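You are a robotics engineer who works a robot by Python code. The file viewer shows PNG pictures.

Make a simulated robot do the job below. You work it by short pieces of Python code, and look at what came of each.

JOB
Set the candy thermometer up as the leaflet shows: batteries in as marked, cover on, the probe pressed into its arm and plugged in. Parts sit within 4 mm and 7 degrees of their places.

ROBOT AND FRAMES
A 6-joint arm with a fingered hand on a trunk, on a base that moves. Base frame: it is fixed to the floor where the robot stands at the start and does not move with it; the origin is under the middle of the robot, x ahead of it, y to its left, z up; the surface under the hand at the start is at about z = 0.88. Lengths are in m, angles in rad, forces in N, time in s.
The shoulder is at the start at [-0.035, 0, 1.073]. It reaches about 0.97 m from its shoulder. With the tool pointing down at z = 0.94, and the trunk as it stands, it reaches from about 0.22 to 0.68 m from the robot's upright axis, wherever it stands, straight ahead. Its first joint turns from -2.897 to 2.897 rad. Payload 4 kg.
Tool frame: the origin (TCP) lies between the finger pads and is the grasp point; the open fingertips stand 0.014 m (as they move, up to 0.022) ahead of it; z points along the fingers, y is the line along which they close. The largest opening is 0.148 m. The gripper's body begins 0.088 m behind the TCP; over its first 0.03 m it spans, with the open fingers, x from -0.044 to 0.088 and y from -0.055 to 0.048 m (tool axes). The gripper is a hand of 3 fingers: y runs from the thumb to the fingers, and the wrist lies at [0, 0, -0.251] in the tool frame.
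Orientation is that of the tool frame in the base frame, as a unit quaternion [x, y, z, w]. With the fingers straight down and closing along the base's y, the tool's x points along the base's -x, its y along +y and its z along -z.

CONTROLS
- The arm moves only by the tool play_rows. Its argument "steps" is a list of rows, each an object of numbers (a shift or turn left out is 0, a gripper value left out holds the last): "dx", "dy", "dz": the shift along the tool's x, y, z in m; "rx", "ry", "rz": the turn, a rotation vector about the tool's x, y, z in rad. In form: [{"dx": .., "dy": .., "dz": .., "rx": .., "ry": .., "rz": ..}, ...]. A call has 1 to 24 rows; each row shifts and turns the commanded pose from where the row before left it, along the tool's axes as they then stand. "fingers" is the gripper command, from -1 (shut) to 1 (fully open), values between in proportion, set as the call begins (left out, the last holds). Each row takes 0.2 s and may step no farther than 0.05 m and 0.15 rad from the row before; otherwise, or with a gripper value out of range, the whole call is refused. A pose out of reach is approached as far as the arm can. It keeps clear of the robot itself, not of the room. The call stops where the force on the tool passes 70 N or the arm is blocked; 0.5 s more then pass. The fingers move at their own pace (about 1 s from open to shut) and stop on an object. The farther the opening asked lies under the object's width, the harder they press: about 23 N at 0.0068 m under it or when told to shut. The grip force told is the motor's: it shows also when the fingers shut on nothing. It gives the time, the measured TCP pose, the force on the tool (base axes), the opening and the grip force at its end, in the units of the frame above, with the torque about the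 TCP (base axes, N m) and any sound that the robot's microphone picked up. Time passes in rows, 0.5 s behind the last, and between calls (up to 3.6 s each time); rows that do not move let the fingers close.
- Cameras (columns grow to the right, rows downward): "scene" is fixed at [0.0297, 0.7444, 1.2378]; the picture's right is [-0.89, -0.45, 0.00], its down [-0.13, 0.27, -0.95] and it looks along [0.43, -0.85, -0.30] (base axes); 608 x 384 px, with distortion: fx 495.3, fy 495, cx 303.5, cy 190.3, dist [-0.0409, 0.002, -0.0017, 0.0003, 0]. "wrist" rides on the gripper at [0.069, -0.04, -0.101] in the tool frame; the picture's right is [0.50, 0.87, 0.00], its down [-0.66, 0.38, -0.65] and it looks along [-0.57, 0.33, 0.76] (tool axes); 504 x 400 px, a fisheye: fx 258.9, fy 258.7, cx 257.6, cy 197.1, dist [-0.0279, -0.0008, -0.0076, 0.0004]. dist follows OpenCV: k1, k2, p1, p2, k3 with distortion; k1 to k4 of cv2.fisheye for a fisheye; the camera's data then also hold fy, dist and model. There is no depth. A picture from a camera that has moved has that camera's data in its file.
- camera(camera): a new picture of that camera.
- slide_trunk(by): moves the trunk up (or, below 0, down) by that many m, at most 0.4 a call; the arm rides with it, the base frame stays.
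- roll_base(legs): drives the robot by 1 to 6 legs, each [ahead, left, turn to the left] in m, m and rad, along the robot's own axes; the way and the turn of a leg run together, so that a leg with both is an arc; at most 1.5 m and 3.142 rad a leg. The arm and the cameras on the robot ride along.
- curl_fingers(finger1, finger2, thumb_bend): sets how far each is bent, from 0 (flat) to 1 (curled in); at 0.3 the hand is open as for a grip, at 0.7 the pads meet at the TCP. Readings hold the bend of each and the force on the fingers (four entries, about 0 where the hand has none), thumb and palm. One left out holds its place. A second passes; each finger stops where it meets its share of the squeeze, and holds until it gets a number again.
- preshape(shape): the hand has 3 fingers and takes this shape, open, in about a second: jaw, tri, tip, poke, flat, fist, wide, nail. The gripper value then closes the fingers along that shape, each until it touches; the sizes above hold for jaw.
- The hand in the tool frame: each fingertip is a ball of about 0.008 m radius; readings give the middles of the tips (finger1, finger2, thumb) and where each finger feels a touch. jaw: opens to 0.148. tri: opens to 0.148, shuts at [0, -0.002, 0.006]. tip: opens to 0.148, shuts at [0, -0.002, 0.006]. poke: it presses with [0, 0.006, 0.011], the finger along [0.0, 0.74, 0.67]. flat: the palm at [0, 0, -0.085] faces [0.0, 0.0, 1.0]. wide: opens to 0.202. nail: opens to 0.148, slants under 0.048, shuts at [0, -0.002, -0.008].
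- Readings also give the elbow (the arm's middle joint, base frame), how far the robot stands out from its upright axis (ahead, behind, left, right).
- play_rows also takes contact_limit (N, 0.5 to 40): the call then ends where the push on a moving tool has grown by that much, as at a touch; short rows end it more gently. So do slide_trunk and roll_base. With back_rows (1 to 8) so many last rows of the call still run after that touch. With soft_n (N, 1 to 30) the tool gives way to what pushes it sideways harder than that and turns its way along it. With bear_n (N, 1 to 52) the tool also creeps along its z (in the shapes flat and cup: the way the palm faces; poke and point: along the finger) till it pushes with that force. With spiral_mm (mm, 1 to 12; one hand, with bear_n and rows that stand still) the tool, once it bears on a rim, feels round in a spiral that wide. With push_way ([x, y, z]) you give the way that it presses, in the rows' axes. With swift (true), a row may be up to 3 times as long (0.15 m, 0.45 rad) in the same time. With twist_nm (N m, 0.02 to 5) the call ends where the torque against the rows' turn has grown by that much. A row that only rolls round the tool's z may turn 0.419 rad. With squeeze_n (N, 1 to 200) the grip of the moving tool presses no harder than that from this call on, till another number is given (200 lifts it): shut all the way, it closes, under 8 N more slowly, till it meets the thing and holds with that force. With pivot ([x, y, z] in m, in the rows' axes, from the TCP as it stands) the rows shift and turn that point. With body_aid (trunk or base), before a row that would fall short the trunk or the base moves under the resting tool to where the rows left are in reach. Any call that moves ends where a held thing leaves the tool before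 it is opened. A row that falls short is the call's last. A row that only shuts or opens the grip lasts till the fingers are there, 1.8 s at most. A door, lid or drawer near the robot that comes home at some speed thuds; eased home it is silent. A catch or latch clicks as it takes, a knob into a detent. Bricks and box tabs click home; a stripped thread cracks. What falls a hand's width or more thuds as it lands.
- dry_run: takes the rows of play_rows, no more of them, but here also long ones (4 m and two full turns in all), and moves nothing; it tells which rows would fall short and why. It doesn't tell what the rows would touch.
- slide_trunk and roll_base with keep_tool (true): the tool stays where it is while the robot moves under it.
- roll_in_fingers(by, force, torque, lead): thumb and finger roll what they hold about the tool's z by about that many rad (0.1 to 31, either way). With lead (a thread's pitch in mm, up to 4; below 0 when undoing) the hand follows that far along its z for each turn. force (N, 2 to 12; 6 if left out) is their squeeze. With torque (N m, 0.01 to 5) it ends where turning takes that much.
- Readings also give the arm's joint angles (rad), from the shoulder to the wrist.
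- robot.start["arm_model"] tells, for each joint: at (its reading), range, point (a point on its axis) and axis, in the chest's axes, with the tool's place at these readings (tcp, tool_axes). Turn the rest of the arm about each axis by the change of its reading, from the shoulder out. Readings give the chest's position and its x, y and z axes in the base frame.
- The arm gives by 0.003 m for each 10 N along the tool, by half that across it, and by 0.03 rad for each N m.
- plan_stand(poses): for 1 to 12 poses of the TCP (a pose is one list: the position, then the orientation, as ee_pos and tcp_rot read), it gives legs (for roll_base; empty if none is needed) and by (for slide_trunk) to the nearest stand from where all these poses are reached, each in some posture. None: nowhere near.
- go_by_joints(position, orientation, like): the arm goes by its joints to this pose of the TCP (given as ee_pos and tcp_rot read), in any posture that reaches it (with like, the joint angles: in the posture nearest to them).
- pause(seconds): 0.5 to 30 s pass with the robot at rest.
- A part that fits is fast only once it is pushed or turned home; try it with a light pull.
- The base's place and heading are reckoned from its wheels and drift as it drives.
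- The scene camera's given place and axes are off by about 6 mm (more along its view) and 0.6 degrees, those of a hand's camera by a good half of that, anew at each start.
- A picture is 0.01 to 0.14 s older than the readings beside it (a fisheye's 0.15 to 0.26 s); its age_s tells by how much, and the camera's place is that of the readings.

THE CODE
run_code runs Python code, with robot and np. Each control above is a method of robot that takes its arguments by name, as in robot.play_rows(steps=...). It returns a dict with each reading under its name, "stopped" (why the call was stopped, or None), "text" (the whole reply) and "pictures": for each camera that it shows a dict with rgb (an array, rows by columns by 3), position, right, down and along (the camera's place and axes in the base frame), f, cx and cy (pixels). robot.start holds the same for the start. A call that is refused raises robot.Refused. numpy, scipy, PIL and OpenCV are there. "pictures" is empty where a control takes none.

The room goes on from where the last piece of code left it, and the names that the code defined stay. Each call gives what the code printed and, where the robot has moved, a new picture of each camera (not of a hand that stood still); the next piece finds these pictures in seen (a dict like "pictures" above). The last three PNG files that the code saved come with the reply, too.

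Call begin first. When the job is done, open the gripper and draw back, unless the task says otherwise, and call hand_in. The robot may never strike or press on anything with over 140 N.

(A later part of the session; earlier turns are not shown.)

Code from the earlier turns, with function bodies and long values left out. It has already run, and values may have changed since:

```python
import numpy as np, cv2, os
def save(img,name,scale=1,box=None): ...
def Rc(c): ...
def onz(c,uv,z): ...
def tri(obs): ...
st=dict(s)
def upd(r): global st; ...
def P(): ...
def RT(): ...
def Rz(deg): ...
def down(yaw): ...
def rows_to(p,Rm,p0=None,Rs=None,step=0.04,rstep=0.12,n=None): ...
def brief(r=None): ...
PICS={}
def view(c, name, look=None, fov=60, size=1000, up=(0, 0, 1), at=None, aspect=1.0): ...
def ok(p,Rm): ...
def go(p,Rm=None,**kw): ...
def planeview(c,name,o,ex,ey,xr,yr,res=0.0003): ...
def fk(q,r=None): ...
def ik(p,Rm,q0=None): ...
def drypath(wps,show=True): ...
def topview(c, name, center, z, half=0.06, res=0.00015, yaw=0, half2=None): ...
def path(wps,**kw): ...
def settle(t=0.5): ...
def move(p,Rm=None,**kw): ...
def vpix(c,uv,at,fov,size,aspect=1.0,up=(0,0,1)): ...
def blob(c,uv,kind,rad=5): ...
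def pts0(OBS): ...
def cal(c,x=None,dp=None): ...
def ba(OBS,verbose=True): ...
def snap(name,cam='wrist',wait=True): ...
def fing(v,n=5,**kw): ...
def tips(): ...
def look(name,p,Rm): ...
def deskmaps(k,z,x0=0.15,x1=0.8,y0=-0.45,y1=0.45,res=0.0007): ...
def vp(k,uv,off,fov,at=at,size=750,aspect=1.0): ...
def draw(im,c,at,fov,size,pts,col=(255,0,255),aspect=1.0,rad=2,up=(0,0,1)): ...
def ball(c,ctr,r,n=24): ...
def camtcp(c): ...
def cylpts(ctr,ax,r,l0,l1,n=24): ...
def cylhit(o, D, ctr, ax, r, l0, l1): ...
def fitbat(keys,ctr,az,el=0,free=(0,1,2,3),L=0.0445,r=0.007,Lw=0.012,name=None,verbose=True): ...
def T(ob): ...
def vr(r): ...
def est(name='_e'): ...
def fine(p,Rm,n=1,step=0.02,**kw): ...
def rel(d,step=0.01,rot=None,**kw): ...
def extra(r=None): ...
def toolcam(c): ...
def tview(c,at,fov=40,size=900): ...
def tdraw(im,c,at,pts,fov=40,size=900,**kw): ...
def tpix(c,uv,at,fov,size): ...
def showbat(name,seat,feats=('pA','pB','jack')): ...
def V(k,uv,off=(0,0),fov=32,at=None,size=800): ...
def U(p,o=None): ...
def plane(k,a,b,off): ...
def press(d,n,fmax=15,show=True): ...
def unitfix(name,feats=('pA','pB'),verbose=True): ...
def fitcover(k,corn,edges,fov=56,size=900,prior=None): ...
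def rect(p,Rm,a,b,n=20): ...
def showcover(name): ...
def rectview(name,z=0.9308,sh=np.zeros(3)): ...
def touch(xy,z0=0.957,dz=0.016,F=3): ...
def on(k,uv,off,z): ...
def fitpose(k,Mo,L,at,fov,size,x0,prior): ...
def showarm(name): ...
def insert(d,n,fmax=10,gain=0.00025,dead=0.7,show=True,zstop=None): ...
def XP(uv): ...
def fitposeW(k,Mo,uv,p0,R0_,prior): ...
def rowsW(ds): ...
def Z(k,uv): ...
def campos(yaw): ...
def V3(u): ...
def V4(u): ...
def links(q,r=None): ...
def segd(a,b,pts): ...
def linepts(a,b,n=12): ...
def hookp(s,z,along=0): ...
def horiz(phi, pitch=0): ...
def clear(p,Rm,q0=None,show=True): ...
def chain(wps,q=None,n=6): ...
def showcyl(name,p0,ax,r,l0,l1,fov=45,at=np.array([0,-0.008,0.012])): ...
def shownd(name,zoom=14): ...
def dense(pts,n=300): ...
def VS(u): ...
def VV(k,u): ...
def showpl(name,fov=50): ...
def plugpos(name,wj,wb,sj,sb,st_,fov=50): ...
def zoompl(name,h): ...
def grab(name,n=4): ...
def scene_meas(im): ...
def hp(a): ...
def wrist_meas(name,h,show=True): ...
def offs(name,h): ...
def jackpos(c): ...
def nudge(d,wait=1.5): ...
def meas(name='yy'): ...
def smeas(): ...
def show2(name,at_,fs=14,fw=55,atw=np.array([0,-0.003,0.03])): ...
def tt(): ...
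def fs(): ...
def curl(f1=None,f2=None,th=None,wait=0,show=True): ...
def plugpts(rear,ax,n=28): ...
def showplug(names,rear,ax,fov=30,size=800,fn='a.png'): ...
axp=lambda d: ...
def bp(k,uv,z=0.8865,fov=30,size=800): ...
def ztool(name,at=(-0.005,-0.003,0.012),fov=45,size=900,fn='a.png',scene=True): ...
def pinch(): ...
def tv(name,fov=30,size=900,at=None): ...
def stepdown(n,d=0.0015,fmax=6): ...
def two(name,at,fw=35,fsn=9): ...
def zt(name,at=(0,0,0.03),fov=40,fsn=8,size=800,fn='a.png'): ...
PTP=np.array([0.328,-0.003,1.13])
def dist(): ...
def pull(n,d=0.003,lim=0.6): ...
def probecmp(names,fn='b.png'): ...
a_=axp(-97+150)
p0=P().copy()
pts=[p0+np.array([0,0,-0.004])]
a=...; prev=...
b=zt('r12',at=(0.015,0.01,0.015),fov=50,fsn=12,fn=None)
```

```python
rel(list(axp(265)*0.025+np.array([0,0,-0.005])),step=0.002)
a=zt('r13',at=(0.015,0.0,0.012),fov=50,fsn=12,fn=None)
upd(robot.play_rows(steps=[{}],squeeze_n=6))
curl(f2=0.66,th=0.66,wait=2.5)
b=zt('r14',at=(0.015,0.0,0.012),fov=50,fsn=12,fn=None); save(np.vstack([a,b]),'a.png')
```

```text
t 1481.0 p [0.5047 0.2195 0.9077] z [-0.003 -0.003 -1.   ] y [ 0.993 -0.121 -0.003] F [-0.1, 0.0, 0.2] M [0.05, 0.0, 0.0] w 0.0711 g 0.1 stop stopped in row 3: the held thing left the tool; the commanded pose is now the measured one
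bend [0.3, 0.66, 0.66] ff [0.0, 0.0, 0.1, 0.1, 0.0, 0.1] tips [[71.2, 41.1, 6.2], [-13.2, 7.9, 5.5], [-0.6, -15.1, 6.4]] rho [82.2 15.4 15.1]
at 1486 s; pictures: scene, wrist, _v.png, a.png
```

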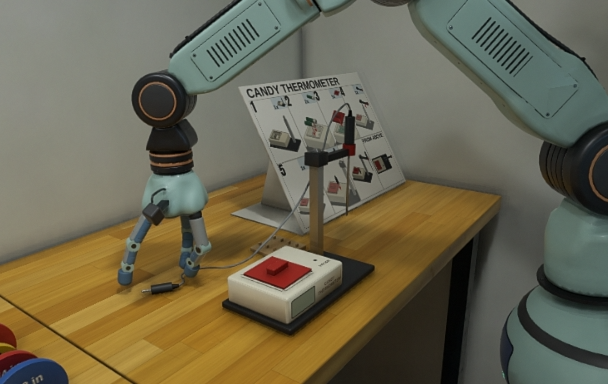

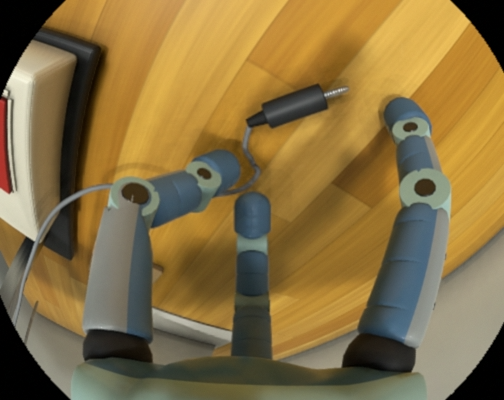

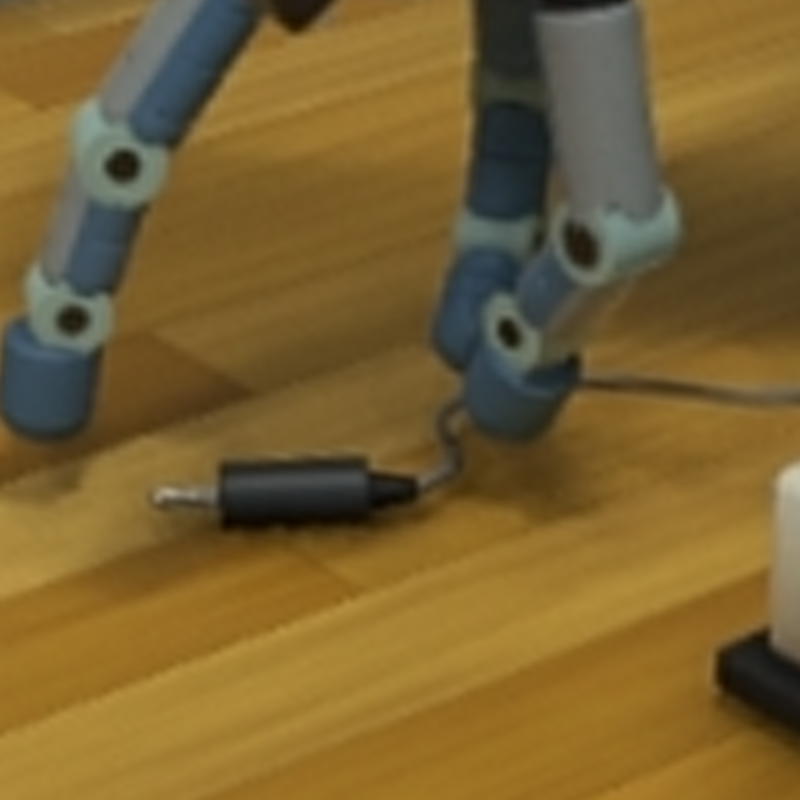

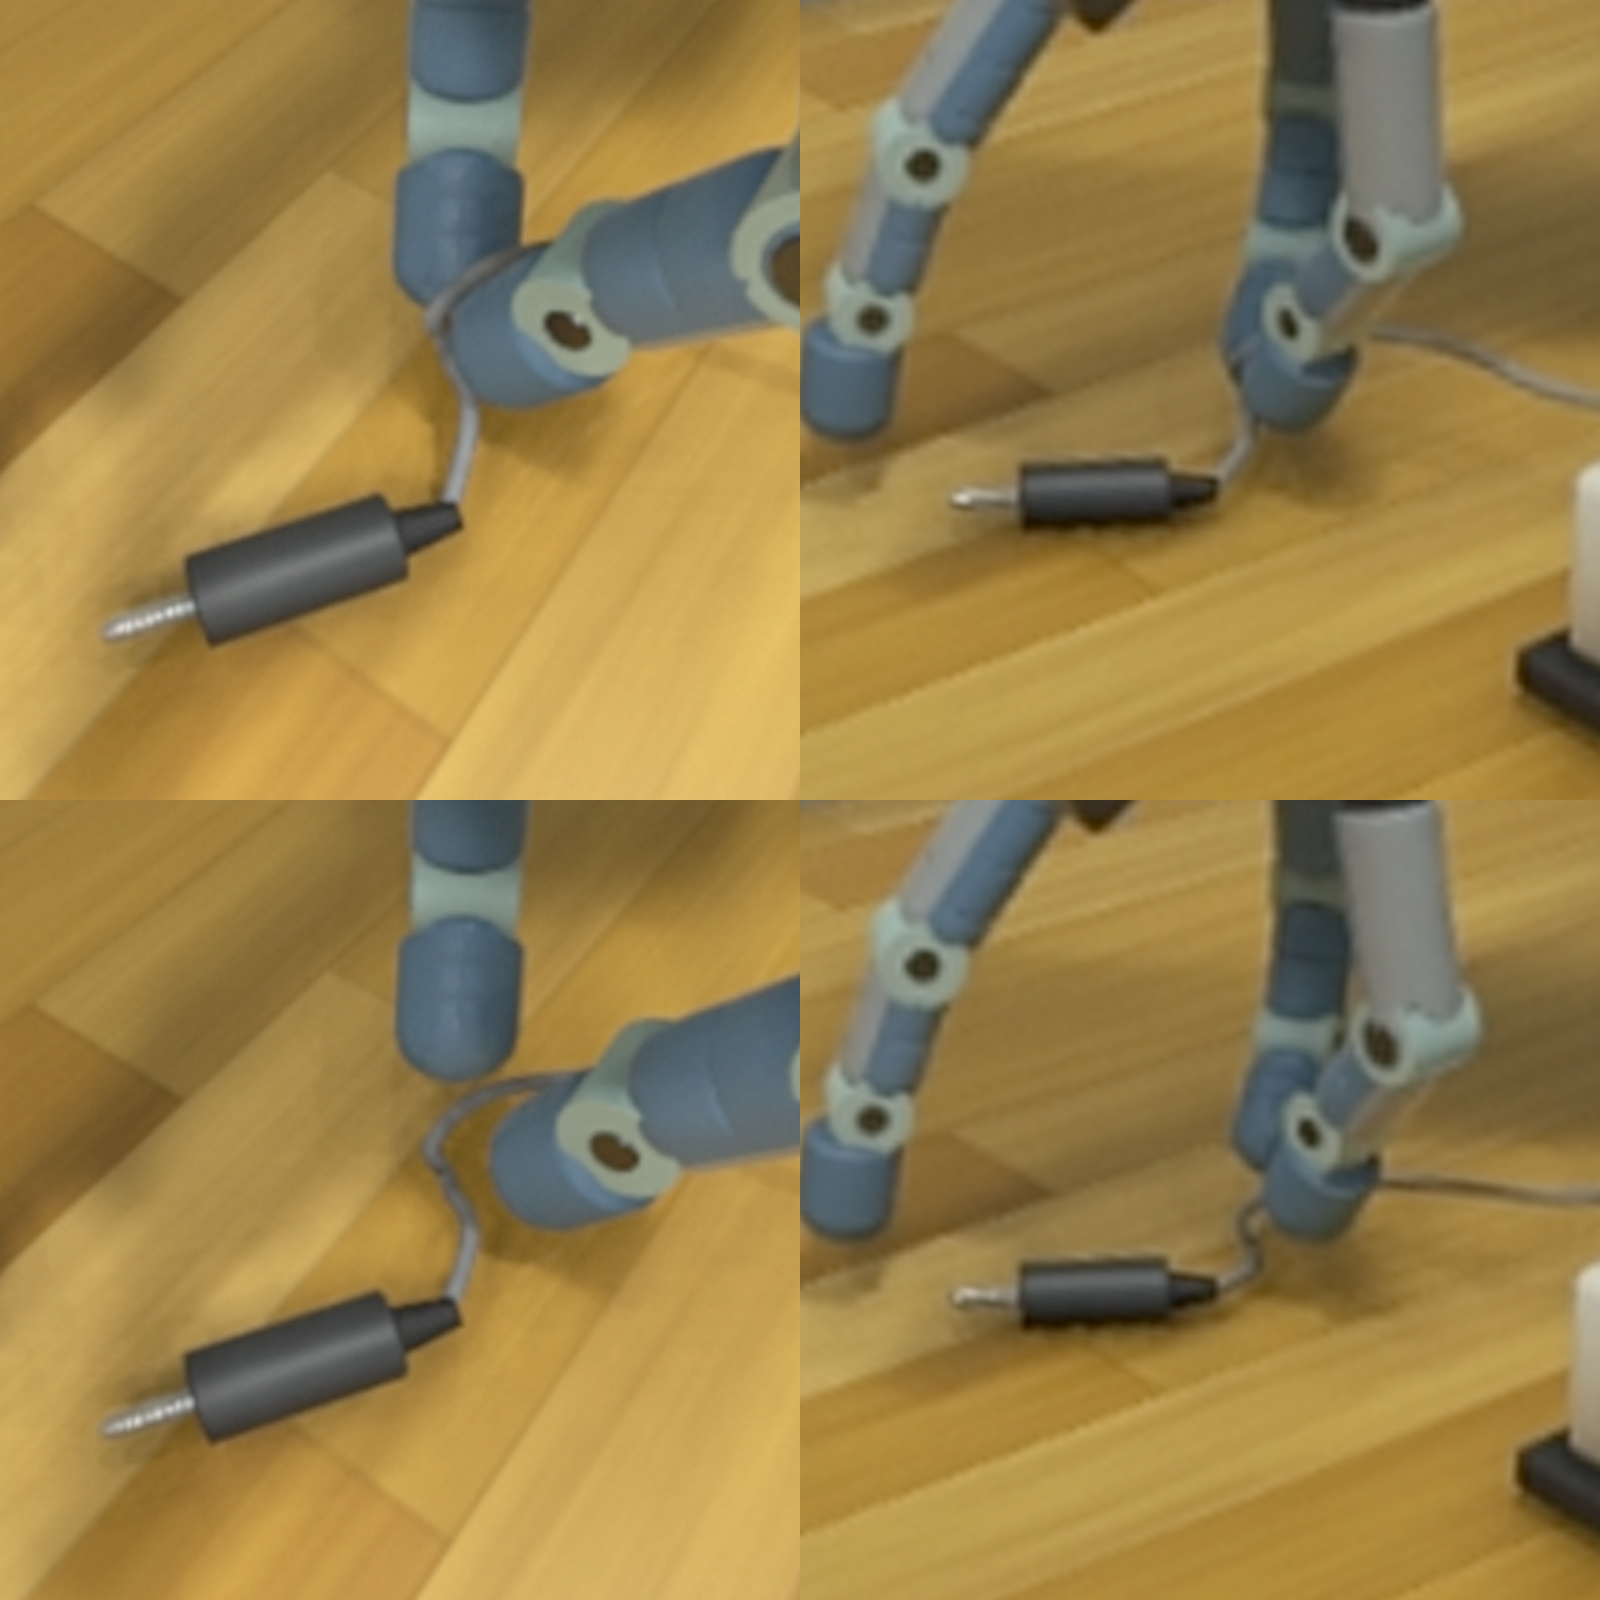

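```python
upd(robot.play_rows(steps=[{}],squeeze_n=200))
curl(f2=0.58,th=0.58,wait=0.5)
rel([0.003,0.012,0.028],step=0.003)
curl(f1=0.42,f2=0.42,th=0.42,wait=0.5)
C0=np.array([0.503,0.238,0.889])
move(C0+[0,0,0.045],down(-97),step=0.01); snap('c1')
move(C0+[0,0,0.045],down(-40),step=0.01); snap('c2')
move(C0+[0,0,0.045],down(-160),step=0.01); snap('c3')
ims=[np.array(view(cal(PICS[k]),'_v.png',at=C0,fov=28,size=700)) for k in ['c1','c2','c3']]
save((255*(np.hstack(ims)/255.)**0.75).astype(np.uint8),'a.png')
```

```text
bend [0.3, 0.57, 0.57] ff [0.0, 0.0, 0.1, 0.1, 0.0, 0.0] tips [[71.2, 41.1, 6.2], [-26.0, 16.2, 5.7], [0.1, -32.3, 5.8]] rho [82.2 30.6 32.3]
t 1490.3 p [0.5056 0.2312 0.9342] z [-0.004 -0.001 -1.   ] y [ 0.993 -0.121 -0.004] F [0.1, -0.2, -0.4] M [-0.02, 0.0, -0.03] w 0.0862 g 0.1 stop None
bend [0.42, 0.42, 0.41] ff [0.1, 0.0, 0.0, 0.1, 0.0, 0.0] tips [[52.1, 30.0, 6.4], [-51.2, 29.8, 5.7], [-0.1, -59.8, 6.1]] rho [60.1 59.2 59.8]
t 1492.6 p [0.5045 0.2376 0.9362] z [-0.003 -0.003 -1.   ] y [ 0.993 -0.121 -0.003] F [0.4, 1.2, 0.0] M [0.01, 0.01, -0.01] w 0.0886 g 0.1 stop None
t 1495.8 p [0.5027 0.2367 0.9329] z [ 0.  0. -1.] y [0.641 0.767 0.   ] F [-0.2, 0.1, 0.8] M [0.01, 0.0, -0.01] w 0.0886 g 0.0 stop None
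t 1500.8 p [0.5015 0.2412 0.9358] z [ 0.001  0.006 -1.   ] y [ 0.343 -0.939 -0.006] F [0.2, -0.8, -1.1] M [0.01, 0.02, 0.04] w 0.0886 g 0.1 stop None
at 1502 s; pictures: scene, wrist, _v.png
```

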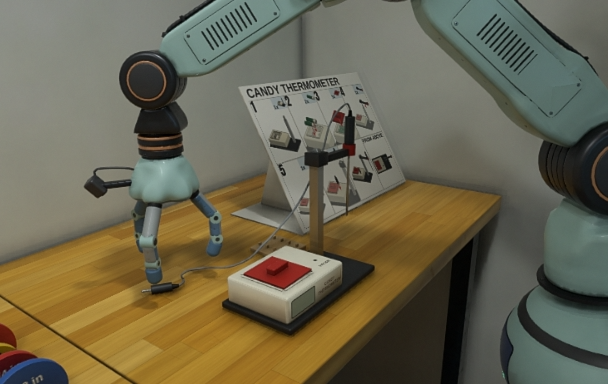

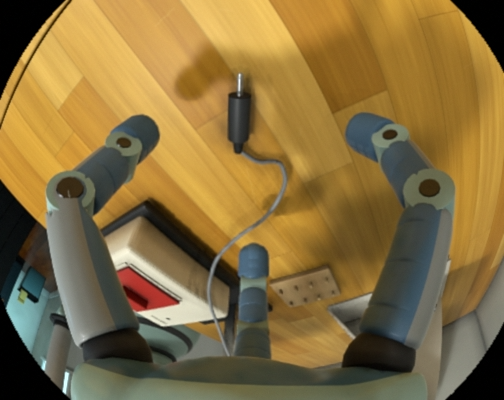

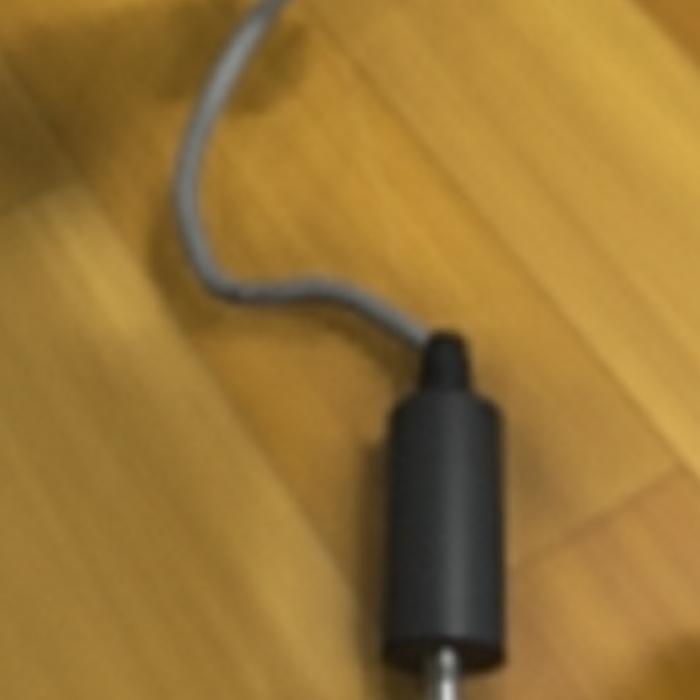

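```python
save((255*(np.hstack(ims)/255.)**0.75).astype(np.uint8),'c.png')
```

```text
at 1502 s; pictures: none, as the robot has not moved
```

```python
save((255*(np.hstack(ims[:2])/255.)**0.75).astype(np.uint8),'c.png')
```

```text
at 1502 s; pictures: c.png
```

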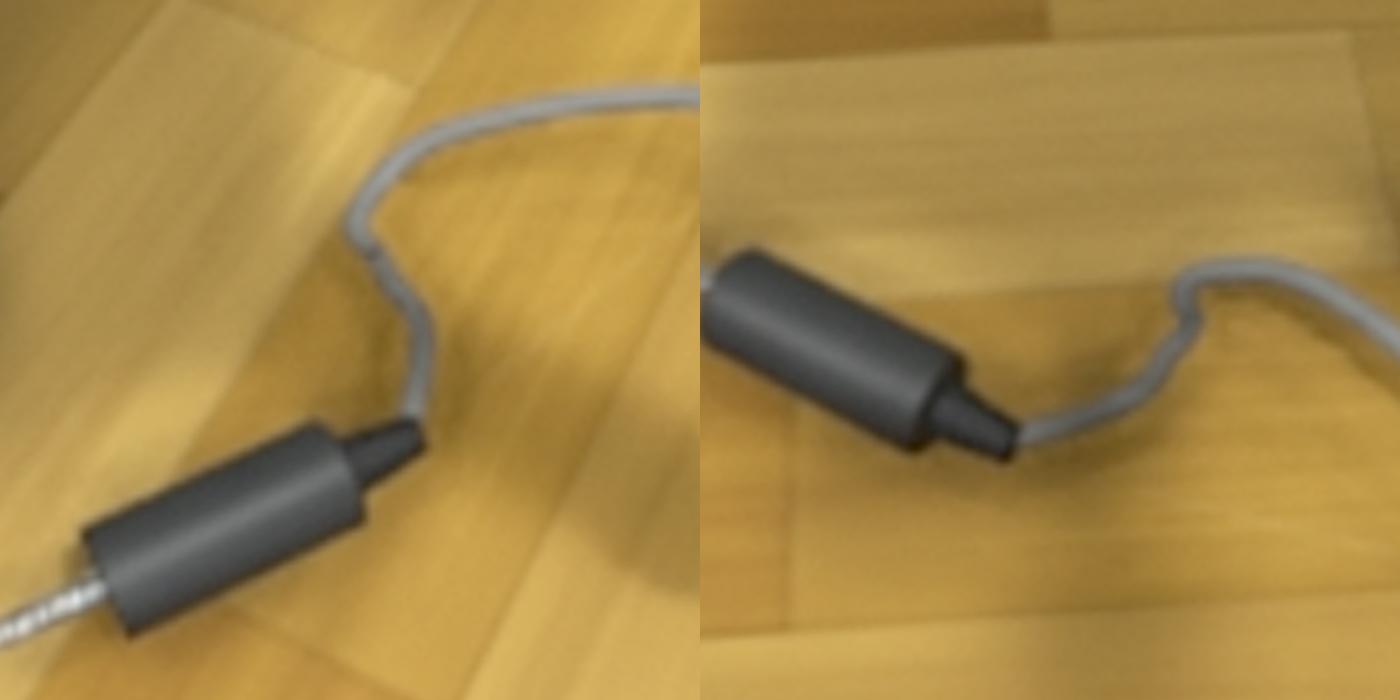

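```python
def t3(obs,at,fov,size):
    return tri([(cal(PICS[k]),vpix(cal(PICS[k]),u,at,fov,size)) for k,u in obs])
for nm,o in [('joint',[(420,433),(315,445),(447,338)]),('b1',[(423,335),(445,390),(335,290)]),('kink',[(370,250),(493,320),(240,297)]),('n2',[(400,165),(520,268),(185,200)]),('front',[(103,585),(0,275),(447,655)])]:
    print(nm,t3(list(zip(['c1','c2','c3'],o)),C0,28,700))
```

```text
joint (array([0.4924, 0.2445, 0.8875]), [array([0.3, 1. ]), array([-0.2, -0.4]), array([-0.7, -0.6])])
b1 (array([0.4968, 0.2285, 0.8838]), [array([0.2, 2.5]), array([ 1. , -1.7]), array([-0.4, -0.8])])
kink (array([0.5063, 0.2196, 0.8828]), [array([-0.4,  0.1]), array([ 0.9, -0.4]), array([0.7, 0.3])])
n2 (array([0.5058, 0.2148, 0.8958]), [array([1.8, 0.9]), array([-3.6,  1.3]), array([-3.9, -2. ])])
front (array([0.5198, 0.2751, 0.8922]), [array([2.3, 1.7]), array([-1.9, -0.9]), array([-3. , -0.5])])
at 1502 s; pictures: none, as the robot has not moved
```

```python
def bpv(k,uv,at,fov,size,z=0.8865):
    c=cal(PICS[k]); return onz(c,vpix(c,uv,at,fov,size),z)
jn=np.mean([bpv('c1',(420,433),C0,28,700),bpv('c2',(315,445),C0,28,700),bpv('c3',(447,338),C0,28,700)],axis=0)
f1_=bpv('c1',(103,585),C0,28,700); f3_=bpv('c3',(447,655),C0,28,700); print(jn,f1_,f3_)
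psi=np.degrees(np.arctan2(*(f1_-bpv('c1',(420,433),C0,28,700))[[1,0]])); print(psi)
PR=jn+axp(psi)*0.010
tcp=PR+axp(psi)*(0.010+0.00835); tcp[2]=0.93
move(tcp,down(psi-150),step=0.01)
curl(f1=0.42,f2=0.60,th=0.60,wait=0.5)
tcp[2]=0.904; fine(tcp,down(psi-150),n=2,step=0.005)
snap('w20'); showplug(['w20'],PR,axp(psi),fov=35)
```

```text
[0.4924 0.2442 0.8865] [0.5197 0.2738 0.8865] [0.5193 0.2726 0.8865]
46.595405069037774
t 1504.0 p [0.5123 0.2644 0.9292] z [ 0.002 -0.003 -1.   ] y [ 0.972 -0.233  0.003] F [0.0, 0.2, -0.3] M [-0.02, 0.01, -0.01] w 0.0886 g 0.1 stop None
bend [0.42, 0.6, 0.6] ff [0.1, 0.0, 0.1, 0.0, 0.1, 0.1] tips [[52.1, 30.0, 6.4], [-22.4, 12.9, 6.1], [-0.1, -25.4, 6.8]] rho [60.1 25.8 25.4]
est [0.5121 0.2656 0.9045] err [0.0002 0.0008 0.0005] rot err deg [0.07 0.25 0.18] F [-0.2, 0.0, 0.1]
at 1510 s; pictures: scene, wrist, _v.png, a.png
```

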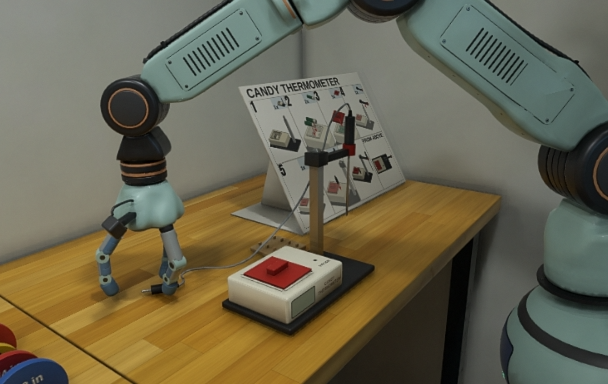

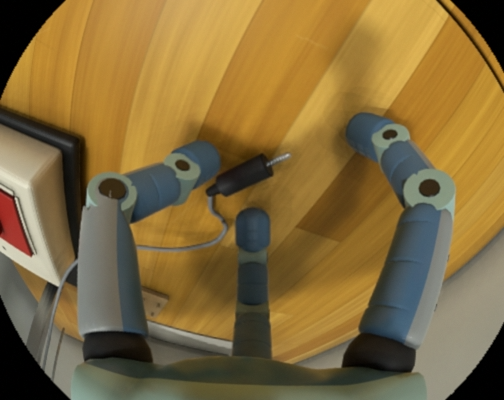

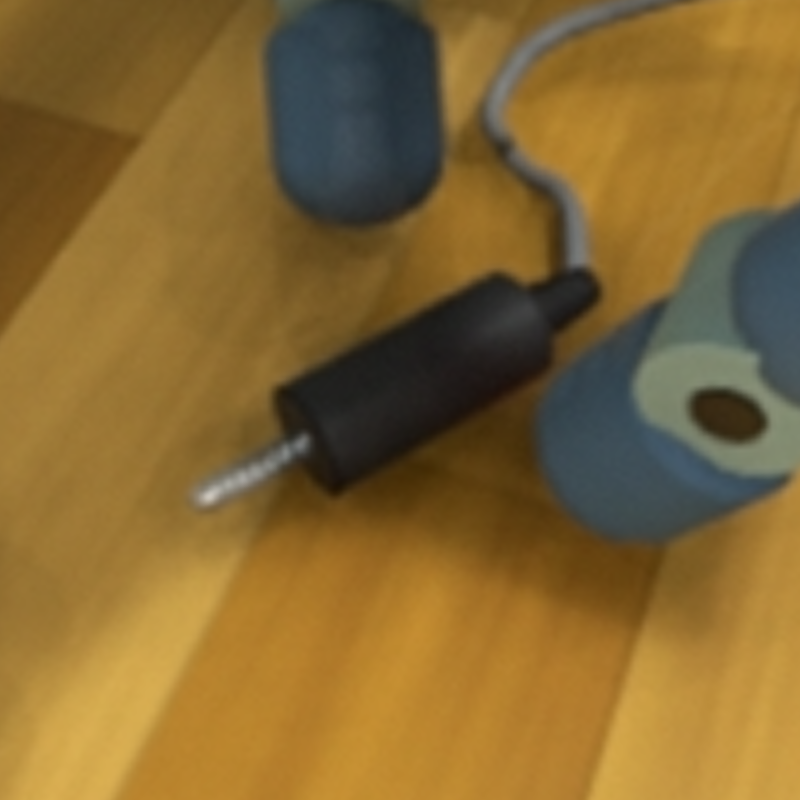

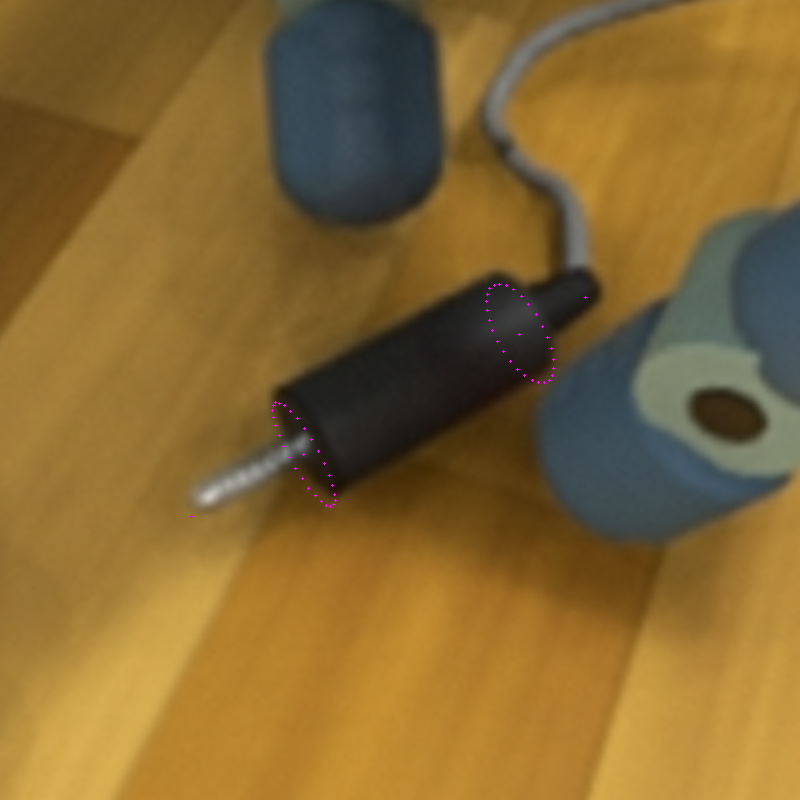

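```python
tcp+=np.array([0.0005,-0.0017,0]); tcp[2]=0.897
fine(tcp,down(psi-150),n=1,step=0.002)
for i in range(5):
    rel([0,0,-0.0008],step=0.0008); settle(0.5); ff=st['finger forces']; print(ff,st['mean force'])
    if max(ff[1],ff[4])>0.8: break
def gap():
    t=tt(); return np.linalg.norm(t[1]-t[2])*1000
for b in [0.63,0.65,0.665,0.675]:
    curl(f2=b,th=b,wait=0.5); print(st['mean force'],P()[2],gap())
ztool('w21')
```

```text
est [0.5112 0.2624 0.897 ] err [-0.0011 -0.0006 -0.    ] rot err deg [0.06 0.26 0.18] F [0.9, -0.2, -0.5]
t 1511.9 p [0.5114 0.2618 0.8943] z [-0.004  0.002 -1.   ] y [ 0.973 -0.229 -0.004] F [0.2, -0.1, 0.3] M [0.05, 0.04, 0.0] w 0.0615 g 0.0 stop None
[0.0, 0.0, 0.0, 0.0, 0.0, 0.0] [0.0, -0.04, -0.28]
t 1513.0 p [0.5106 0.2626 0.8949] z [-0.004  0.002 -1.   ] y [ 0.973 -0.229 -0.004] F [0.0, -0.7, 2.2] M [-0.06, 0.0, 0.02] w 0.0615 g 0.5 stop None
[0.1, 1.7, 0.0, 0.1, 0.0, 0.0] [0.07, -0.26, 0.42]
bend [0.42, 0.63, 0.63] ff [0.0, 1.6, 0.1, 0.1, 0.0, 0.1] tips [[51.7, 29.0, 5.6], [-17.9, 10.9, 5.4], [-0.3, -21.6, 6.5]] rho [59.3 21.  21.6]
[0.09, -0.22, 1.3] 0.8951 36.97593812197332
bend [0.42, 0.66, 0.64] ff [0.9, 0.5, 0.0, 0.0, 0.3, 0.0] tips [[51.8, 29.6, 6.5], [-13.6, 8.0, 5.6], [-0.6, -16.8, 6.3]] rho [59.7 15.8 16.8]
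[-0.46, -0.45, 1.27] 0.8952 28.009462686742133
bend [0.42, 0.66, 0.65] ff [0.0, 2.6, 0.0, 0.0, 1.5, 0.0] tips [[51.7, 31.0, 5.9], [-13.1, 6.4, 5.7], [0.5, -16.7, 5.7]] rho [60.3 14.6 16.7]
[-0.12, -0.42, 1.19] 0.8954 26.80615600939456
bend [0.42, 0.67, 0.65] ff [0.0, 8.9, 0.0, 0.0, 5.9, 0.0] tips [[51.5, 28.9, 5.6], [-11.9, 5.3, 6.8], [-0.1, -16.2, 5.6]] rho [59.1 13.  16.2]
[0.78, -0.01, 2.29] 0.8962 24.55463296406607
at 1521 s; pictures: scene, wrist, _v.png, a.png
```

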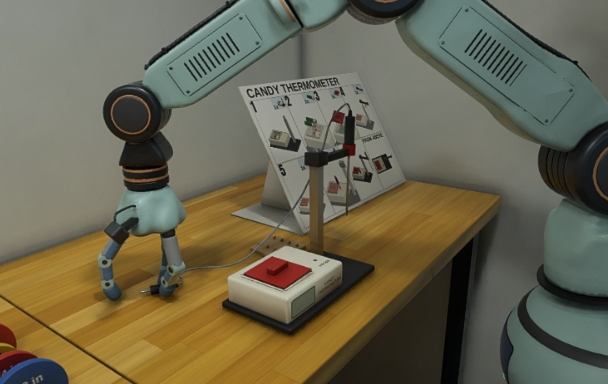

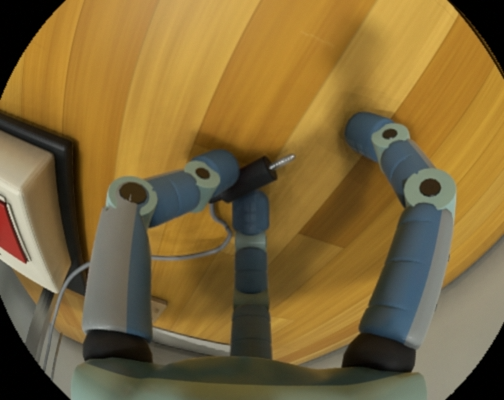

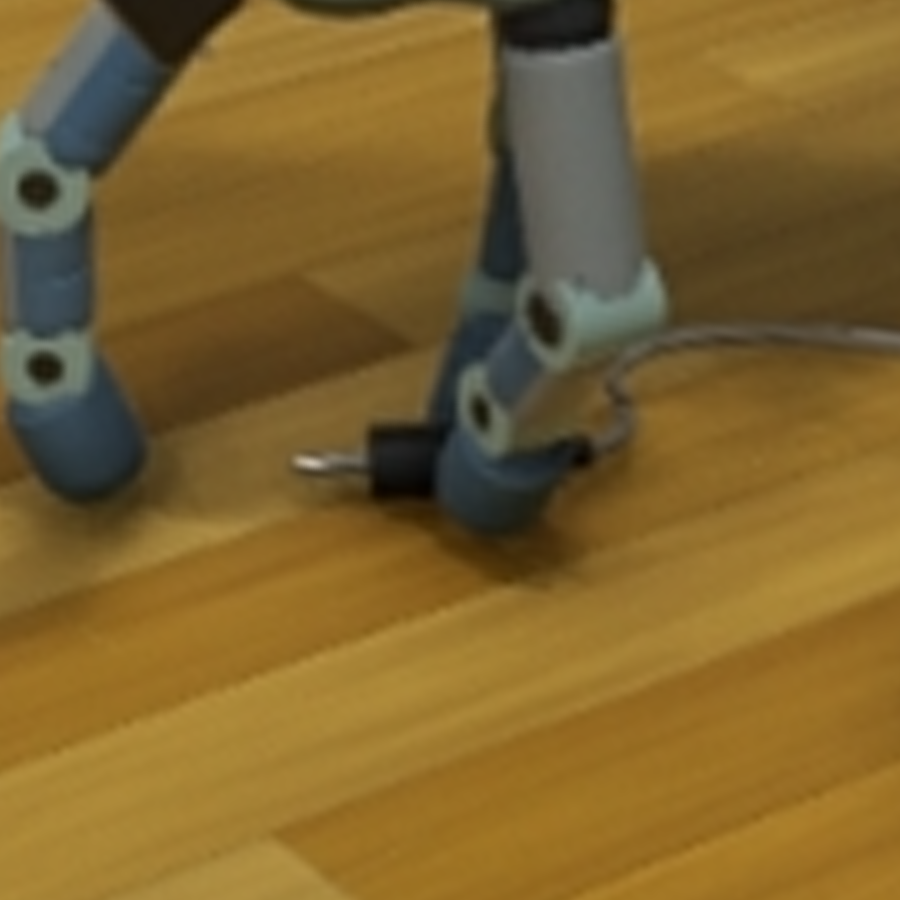

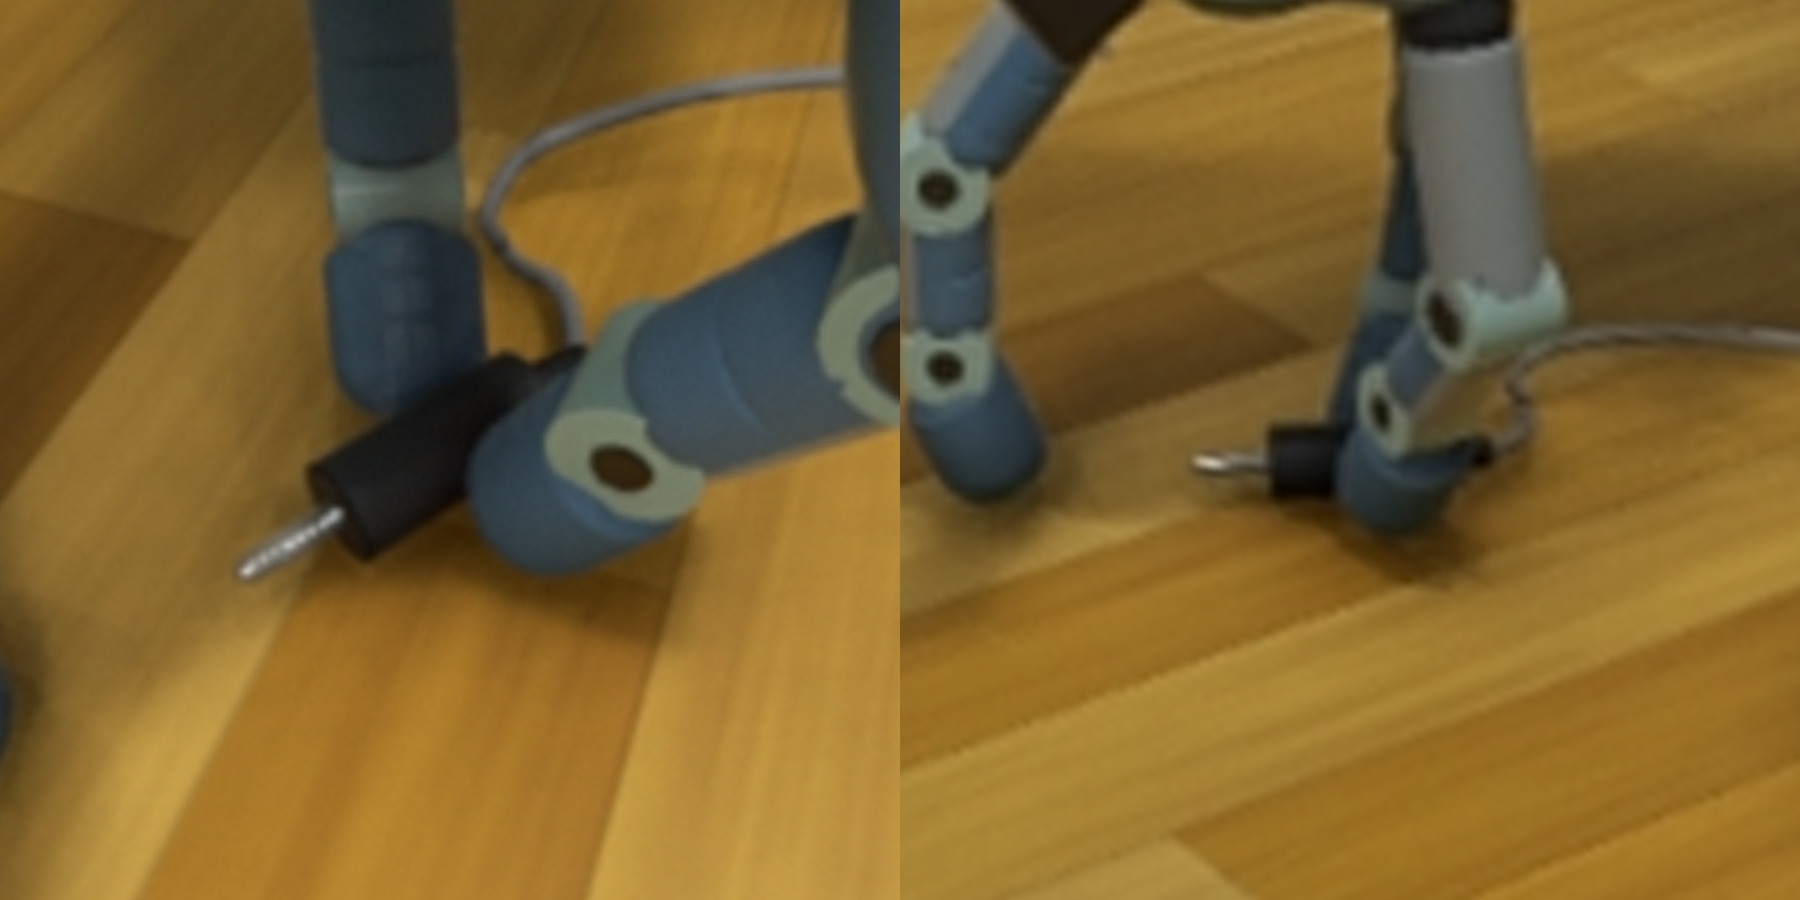

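```python
def go(d,step=0.002,rot=0.0,tries=4):
    """relative move in base frame, optional yaw (deg); resumes after spurious stops if still pinching"""
    tgt=P()+np.array(d,float); Rt=Rz(rot)@RT() if rot else RT()
    for i in range(tries):
        rows=rows_to(tgt,Rt,step=step,rstep=0.03)
        for k in range(0,len(rows),24):
            upd(robot.play_rows(steps=rows[k:k+24]))
            if st['stopped']: break
        if not st['stopped']: break
        print('stop:',st['stopped'],st['finger forces'])
        if 'left the tool' not in st['stopped']: break
    brief()
import inspect; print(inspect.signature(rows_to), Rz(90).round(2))
rel([0,0,0.005],step=0.001); settle(0.5); fs(); print(gap())
```

```text
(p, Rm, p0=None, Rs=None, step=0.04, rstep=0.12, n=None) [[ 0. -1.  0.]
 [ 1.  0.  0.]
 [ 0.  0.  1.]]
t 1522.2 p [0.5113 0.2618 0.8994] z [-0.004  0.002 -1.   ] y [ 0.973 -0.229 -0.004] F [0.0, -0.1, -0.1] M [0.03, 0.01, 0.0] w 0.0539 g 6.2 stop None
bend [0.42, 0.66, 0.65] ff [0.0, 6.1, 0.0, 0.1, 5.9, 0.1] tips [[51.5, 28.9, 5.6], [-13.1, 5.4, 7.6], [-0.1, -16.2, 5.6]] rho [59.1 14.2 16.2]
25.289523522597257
at 1523 s; pictures: scene, wrist
```

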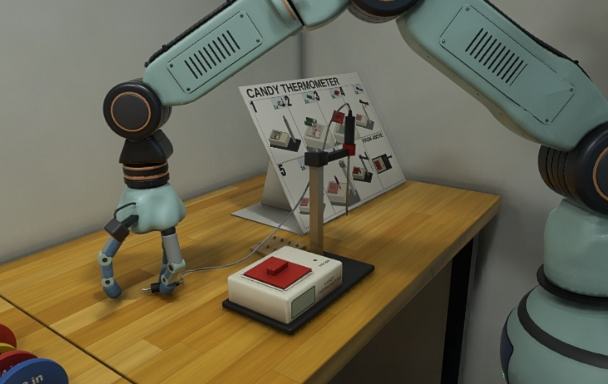

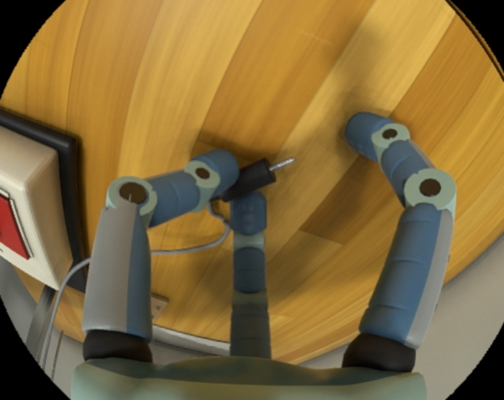

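```python
def jdist():
    j=P()+RT()@(pinch()-np.array([0.866,0.5,0])*0.020+np.array([0,0,0.002])); return np.linalg.norm(j-PTP)
go([0.022,0.030,0.001],rot=8); upd(robot.pause(seconds=2)); print(jdist(),st['mean force'])
go([0.006,0.012,0.0]); upd(robot.pause(seconds=2)); print(jdist(),st['mean force']); fs()
zt('w22',at=(-0.015,-0.008,0.008),fov=50,fsn=14);
```

```text
t 1526.8 p [0.5342 0.2917 0.8997] z [-0.003  0.    -1.   ] y [ 0.996 -0.093 -0.003] F [0.3, -0.2, -0.1] M [-0.01, 0.01, 0.01] w 0.0539 g 6.1 stop None
0.40816272463526826 [-0.02, 0.02, -0.18]
t 1530.6 p [0.54   0.3051 0.8991] z [-0.003  0.    -1.   ] y [ 0.996 -0.093 -0.003] F [0.0, 0.1, -0.8] M [-0.02, -0.02, -0.03] w 0.0539 g 5.4 stop None
0.4200206338215459 [-0.03, -0.24, -0.09]
bend [0.42, 0.66, 0.65] ff [0.0, 6.1, 0.0, 0.1, 6.0, 0.0] tips [[51.5, 28.9, 5.6], [-13.1, 5.4, 7.6], [-0.1, -16.2, 5.6]] rho [59.1 14.2 16.2]
at 1533 s; pictures: scene, wrist, _v.png, a.png
```

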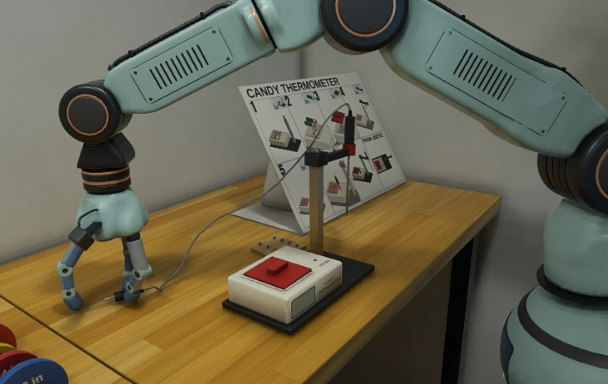

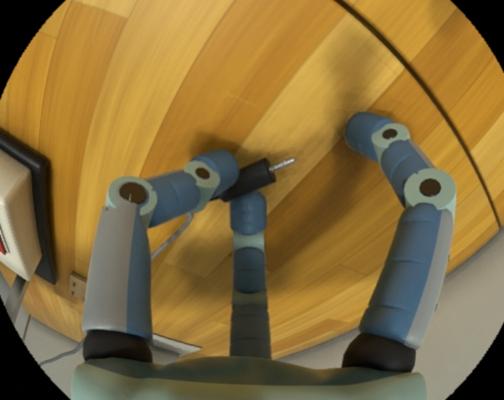

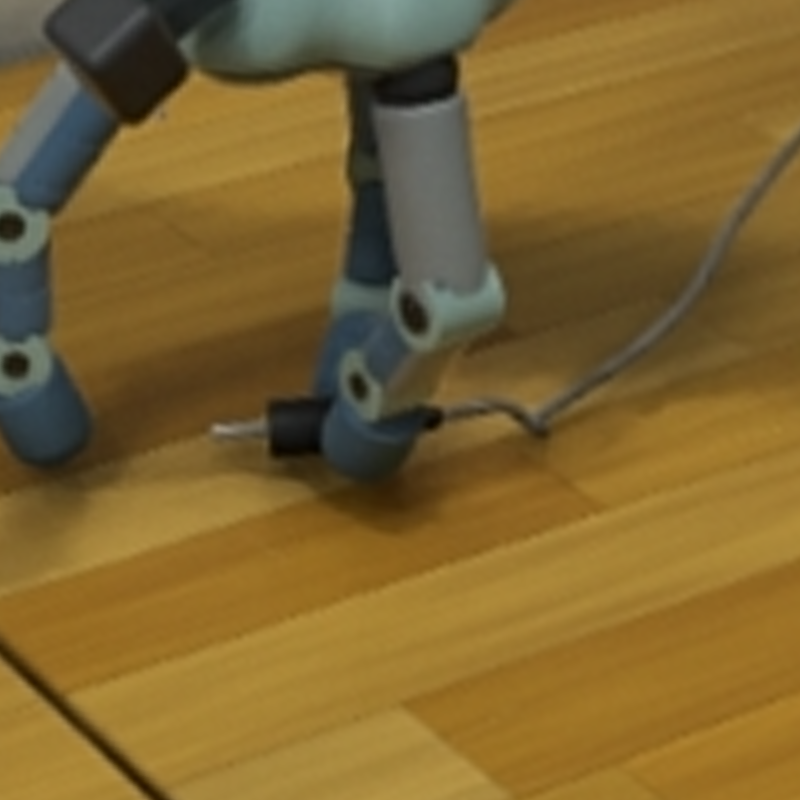

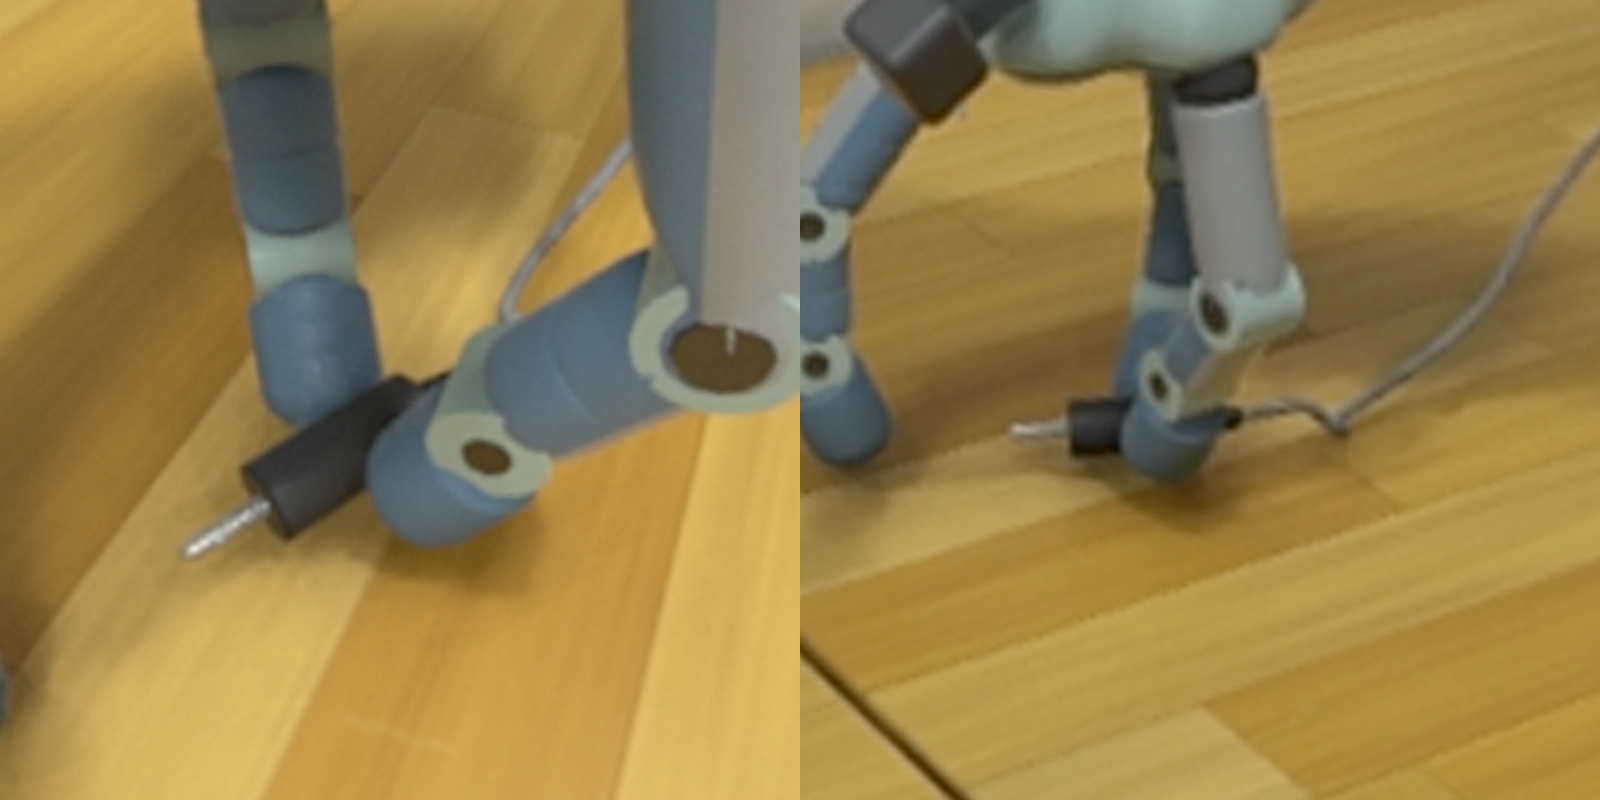

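```python
for i in range(3):
    go([0.0015,0.0045,0.0],step=0.0015); upd(robot.pause(seconds=3)); F=np.array(st['mean force']); w=(PTP-P())/dist(); print(jdist(),F,F@w)
    if F@w>0.35: break
zt('w23',at=(-0.015,-0.008,0.008),fov=50,fsn=14);
```

```text
t 1534.3 p [0.5411 0.3098 0.8998] z [-0.003  0.    -1.   ] y [ 0.996 -0.093 -0.003] F [-0.1, 0.3, -0.1] M [-0.01, -0.01, 0.0] w 0.0539 g 6.0 stop None
0.4238628377163389 [ 0.   -0.09 -0.23] -0.05600787860128541
t 1538.4 p [0.5439 0.3129 0.9009] z [-0.003  0.    -1.   ] y [ 0.996 -0.093 -0.003] F [0.5, -0.7, -0.1] M [0.03, -0.03, 0.01] w 0.0539 g 5.7 stop None
0.4265009048507678 [-0.03 -0.04 -0.37] -0.1472473547332278
t 1542.5 p [0.5439 0.3176 0.8995] z [-0.003  0.    -1.   ] y [ 0.996 -0.093 -0.003] F [-0.7, -0.3, 0.0] M [0.02, -0.05, -0.01] w 0.0539 g 5.7 stop None
0.4304681947309425 [-0.07 -0.07 -0.2 ] -0.018963876518922826
at 1546 s; pictures: scene, wrist, _v.png, a.png
```

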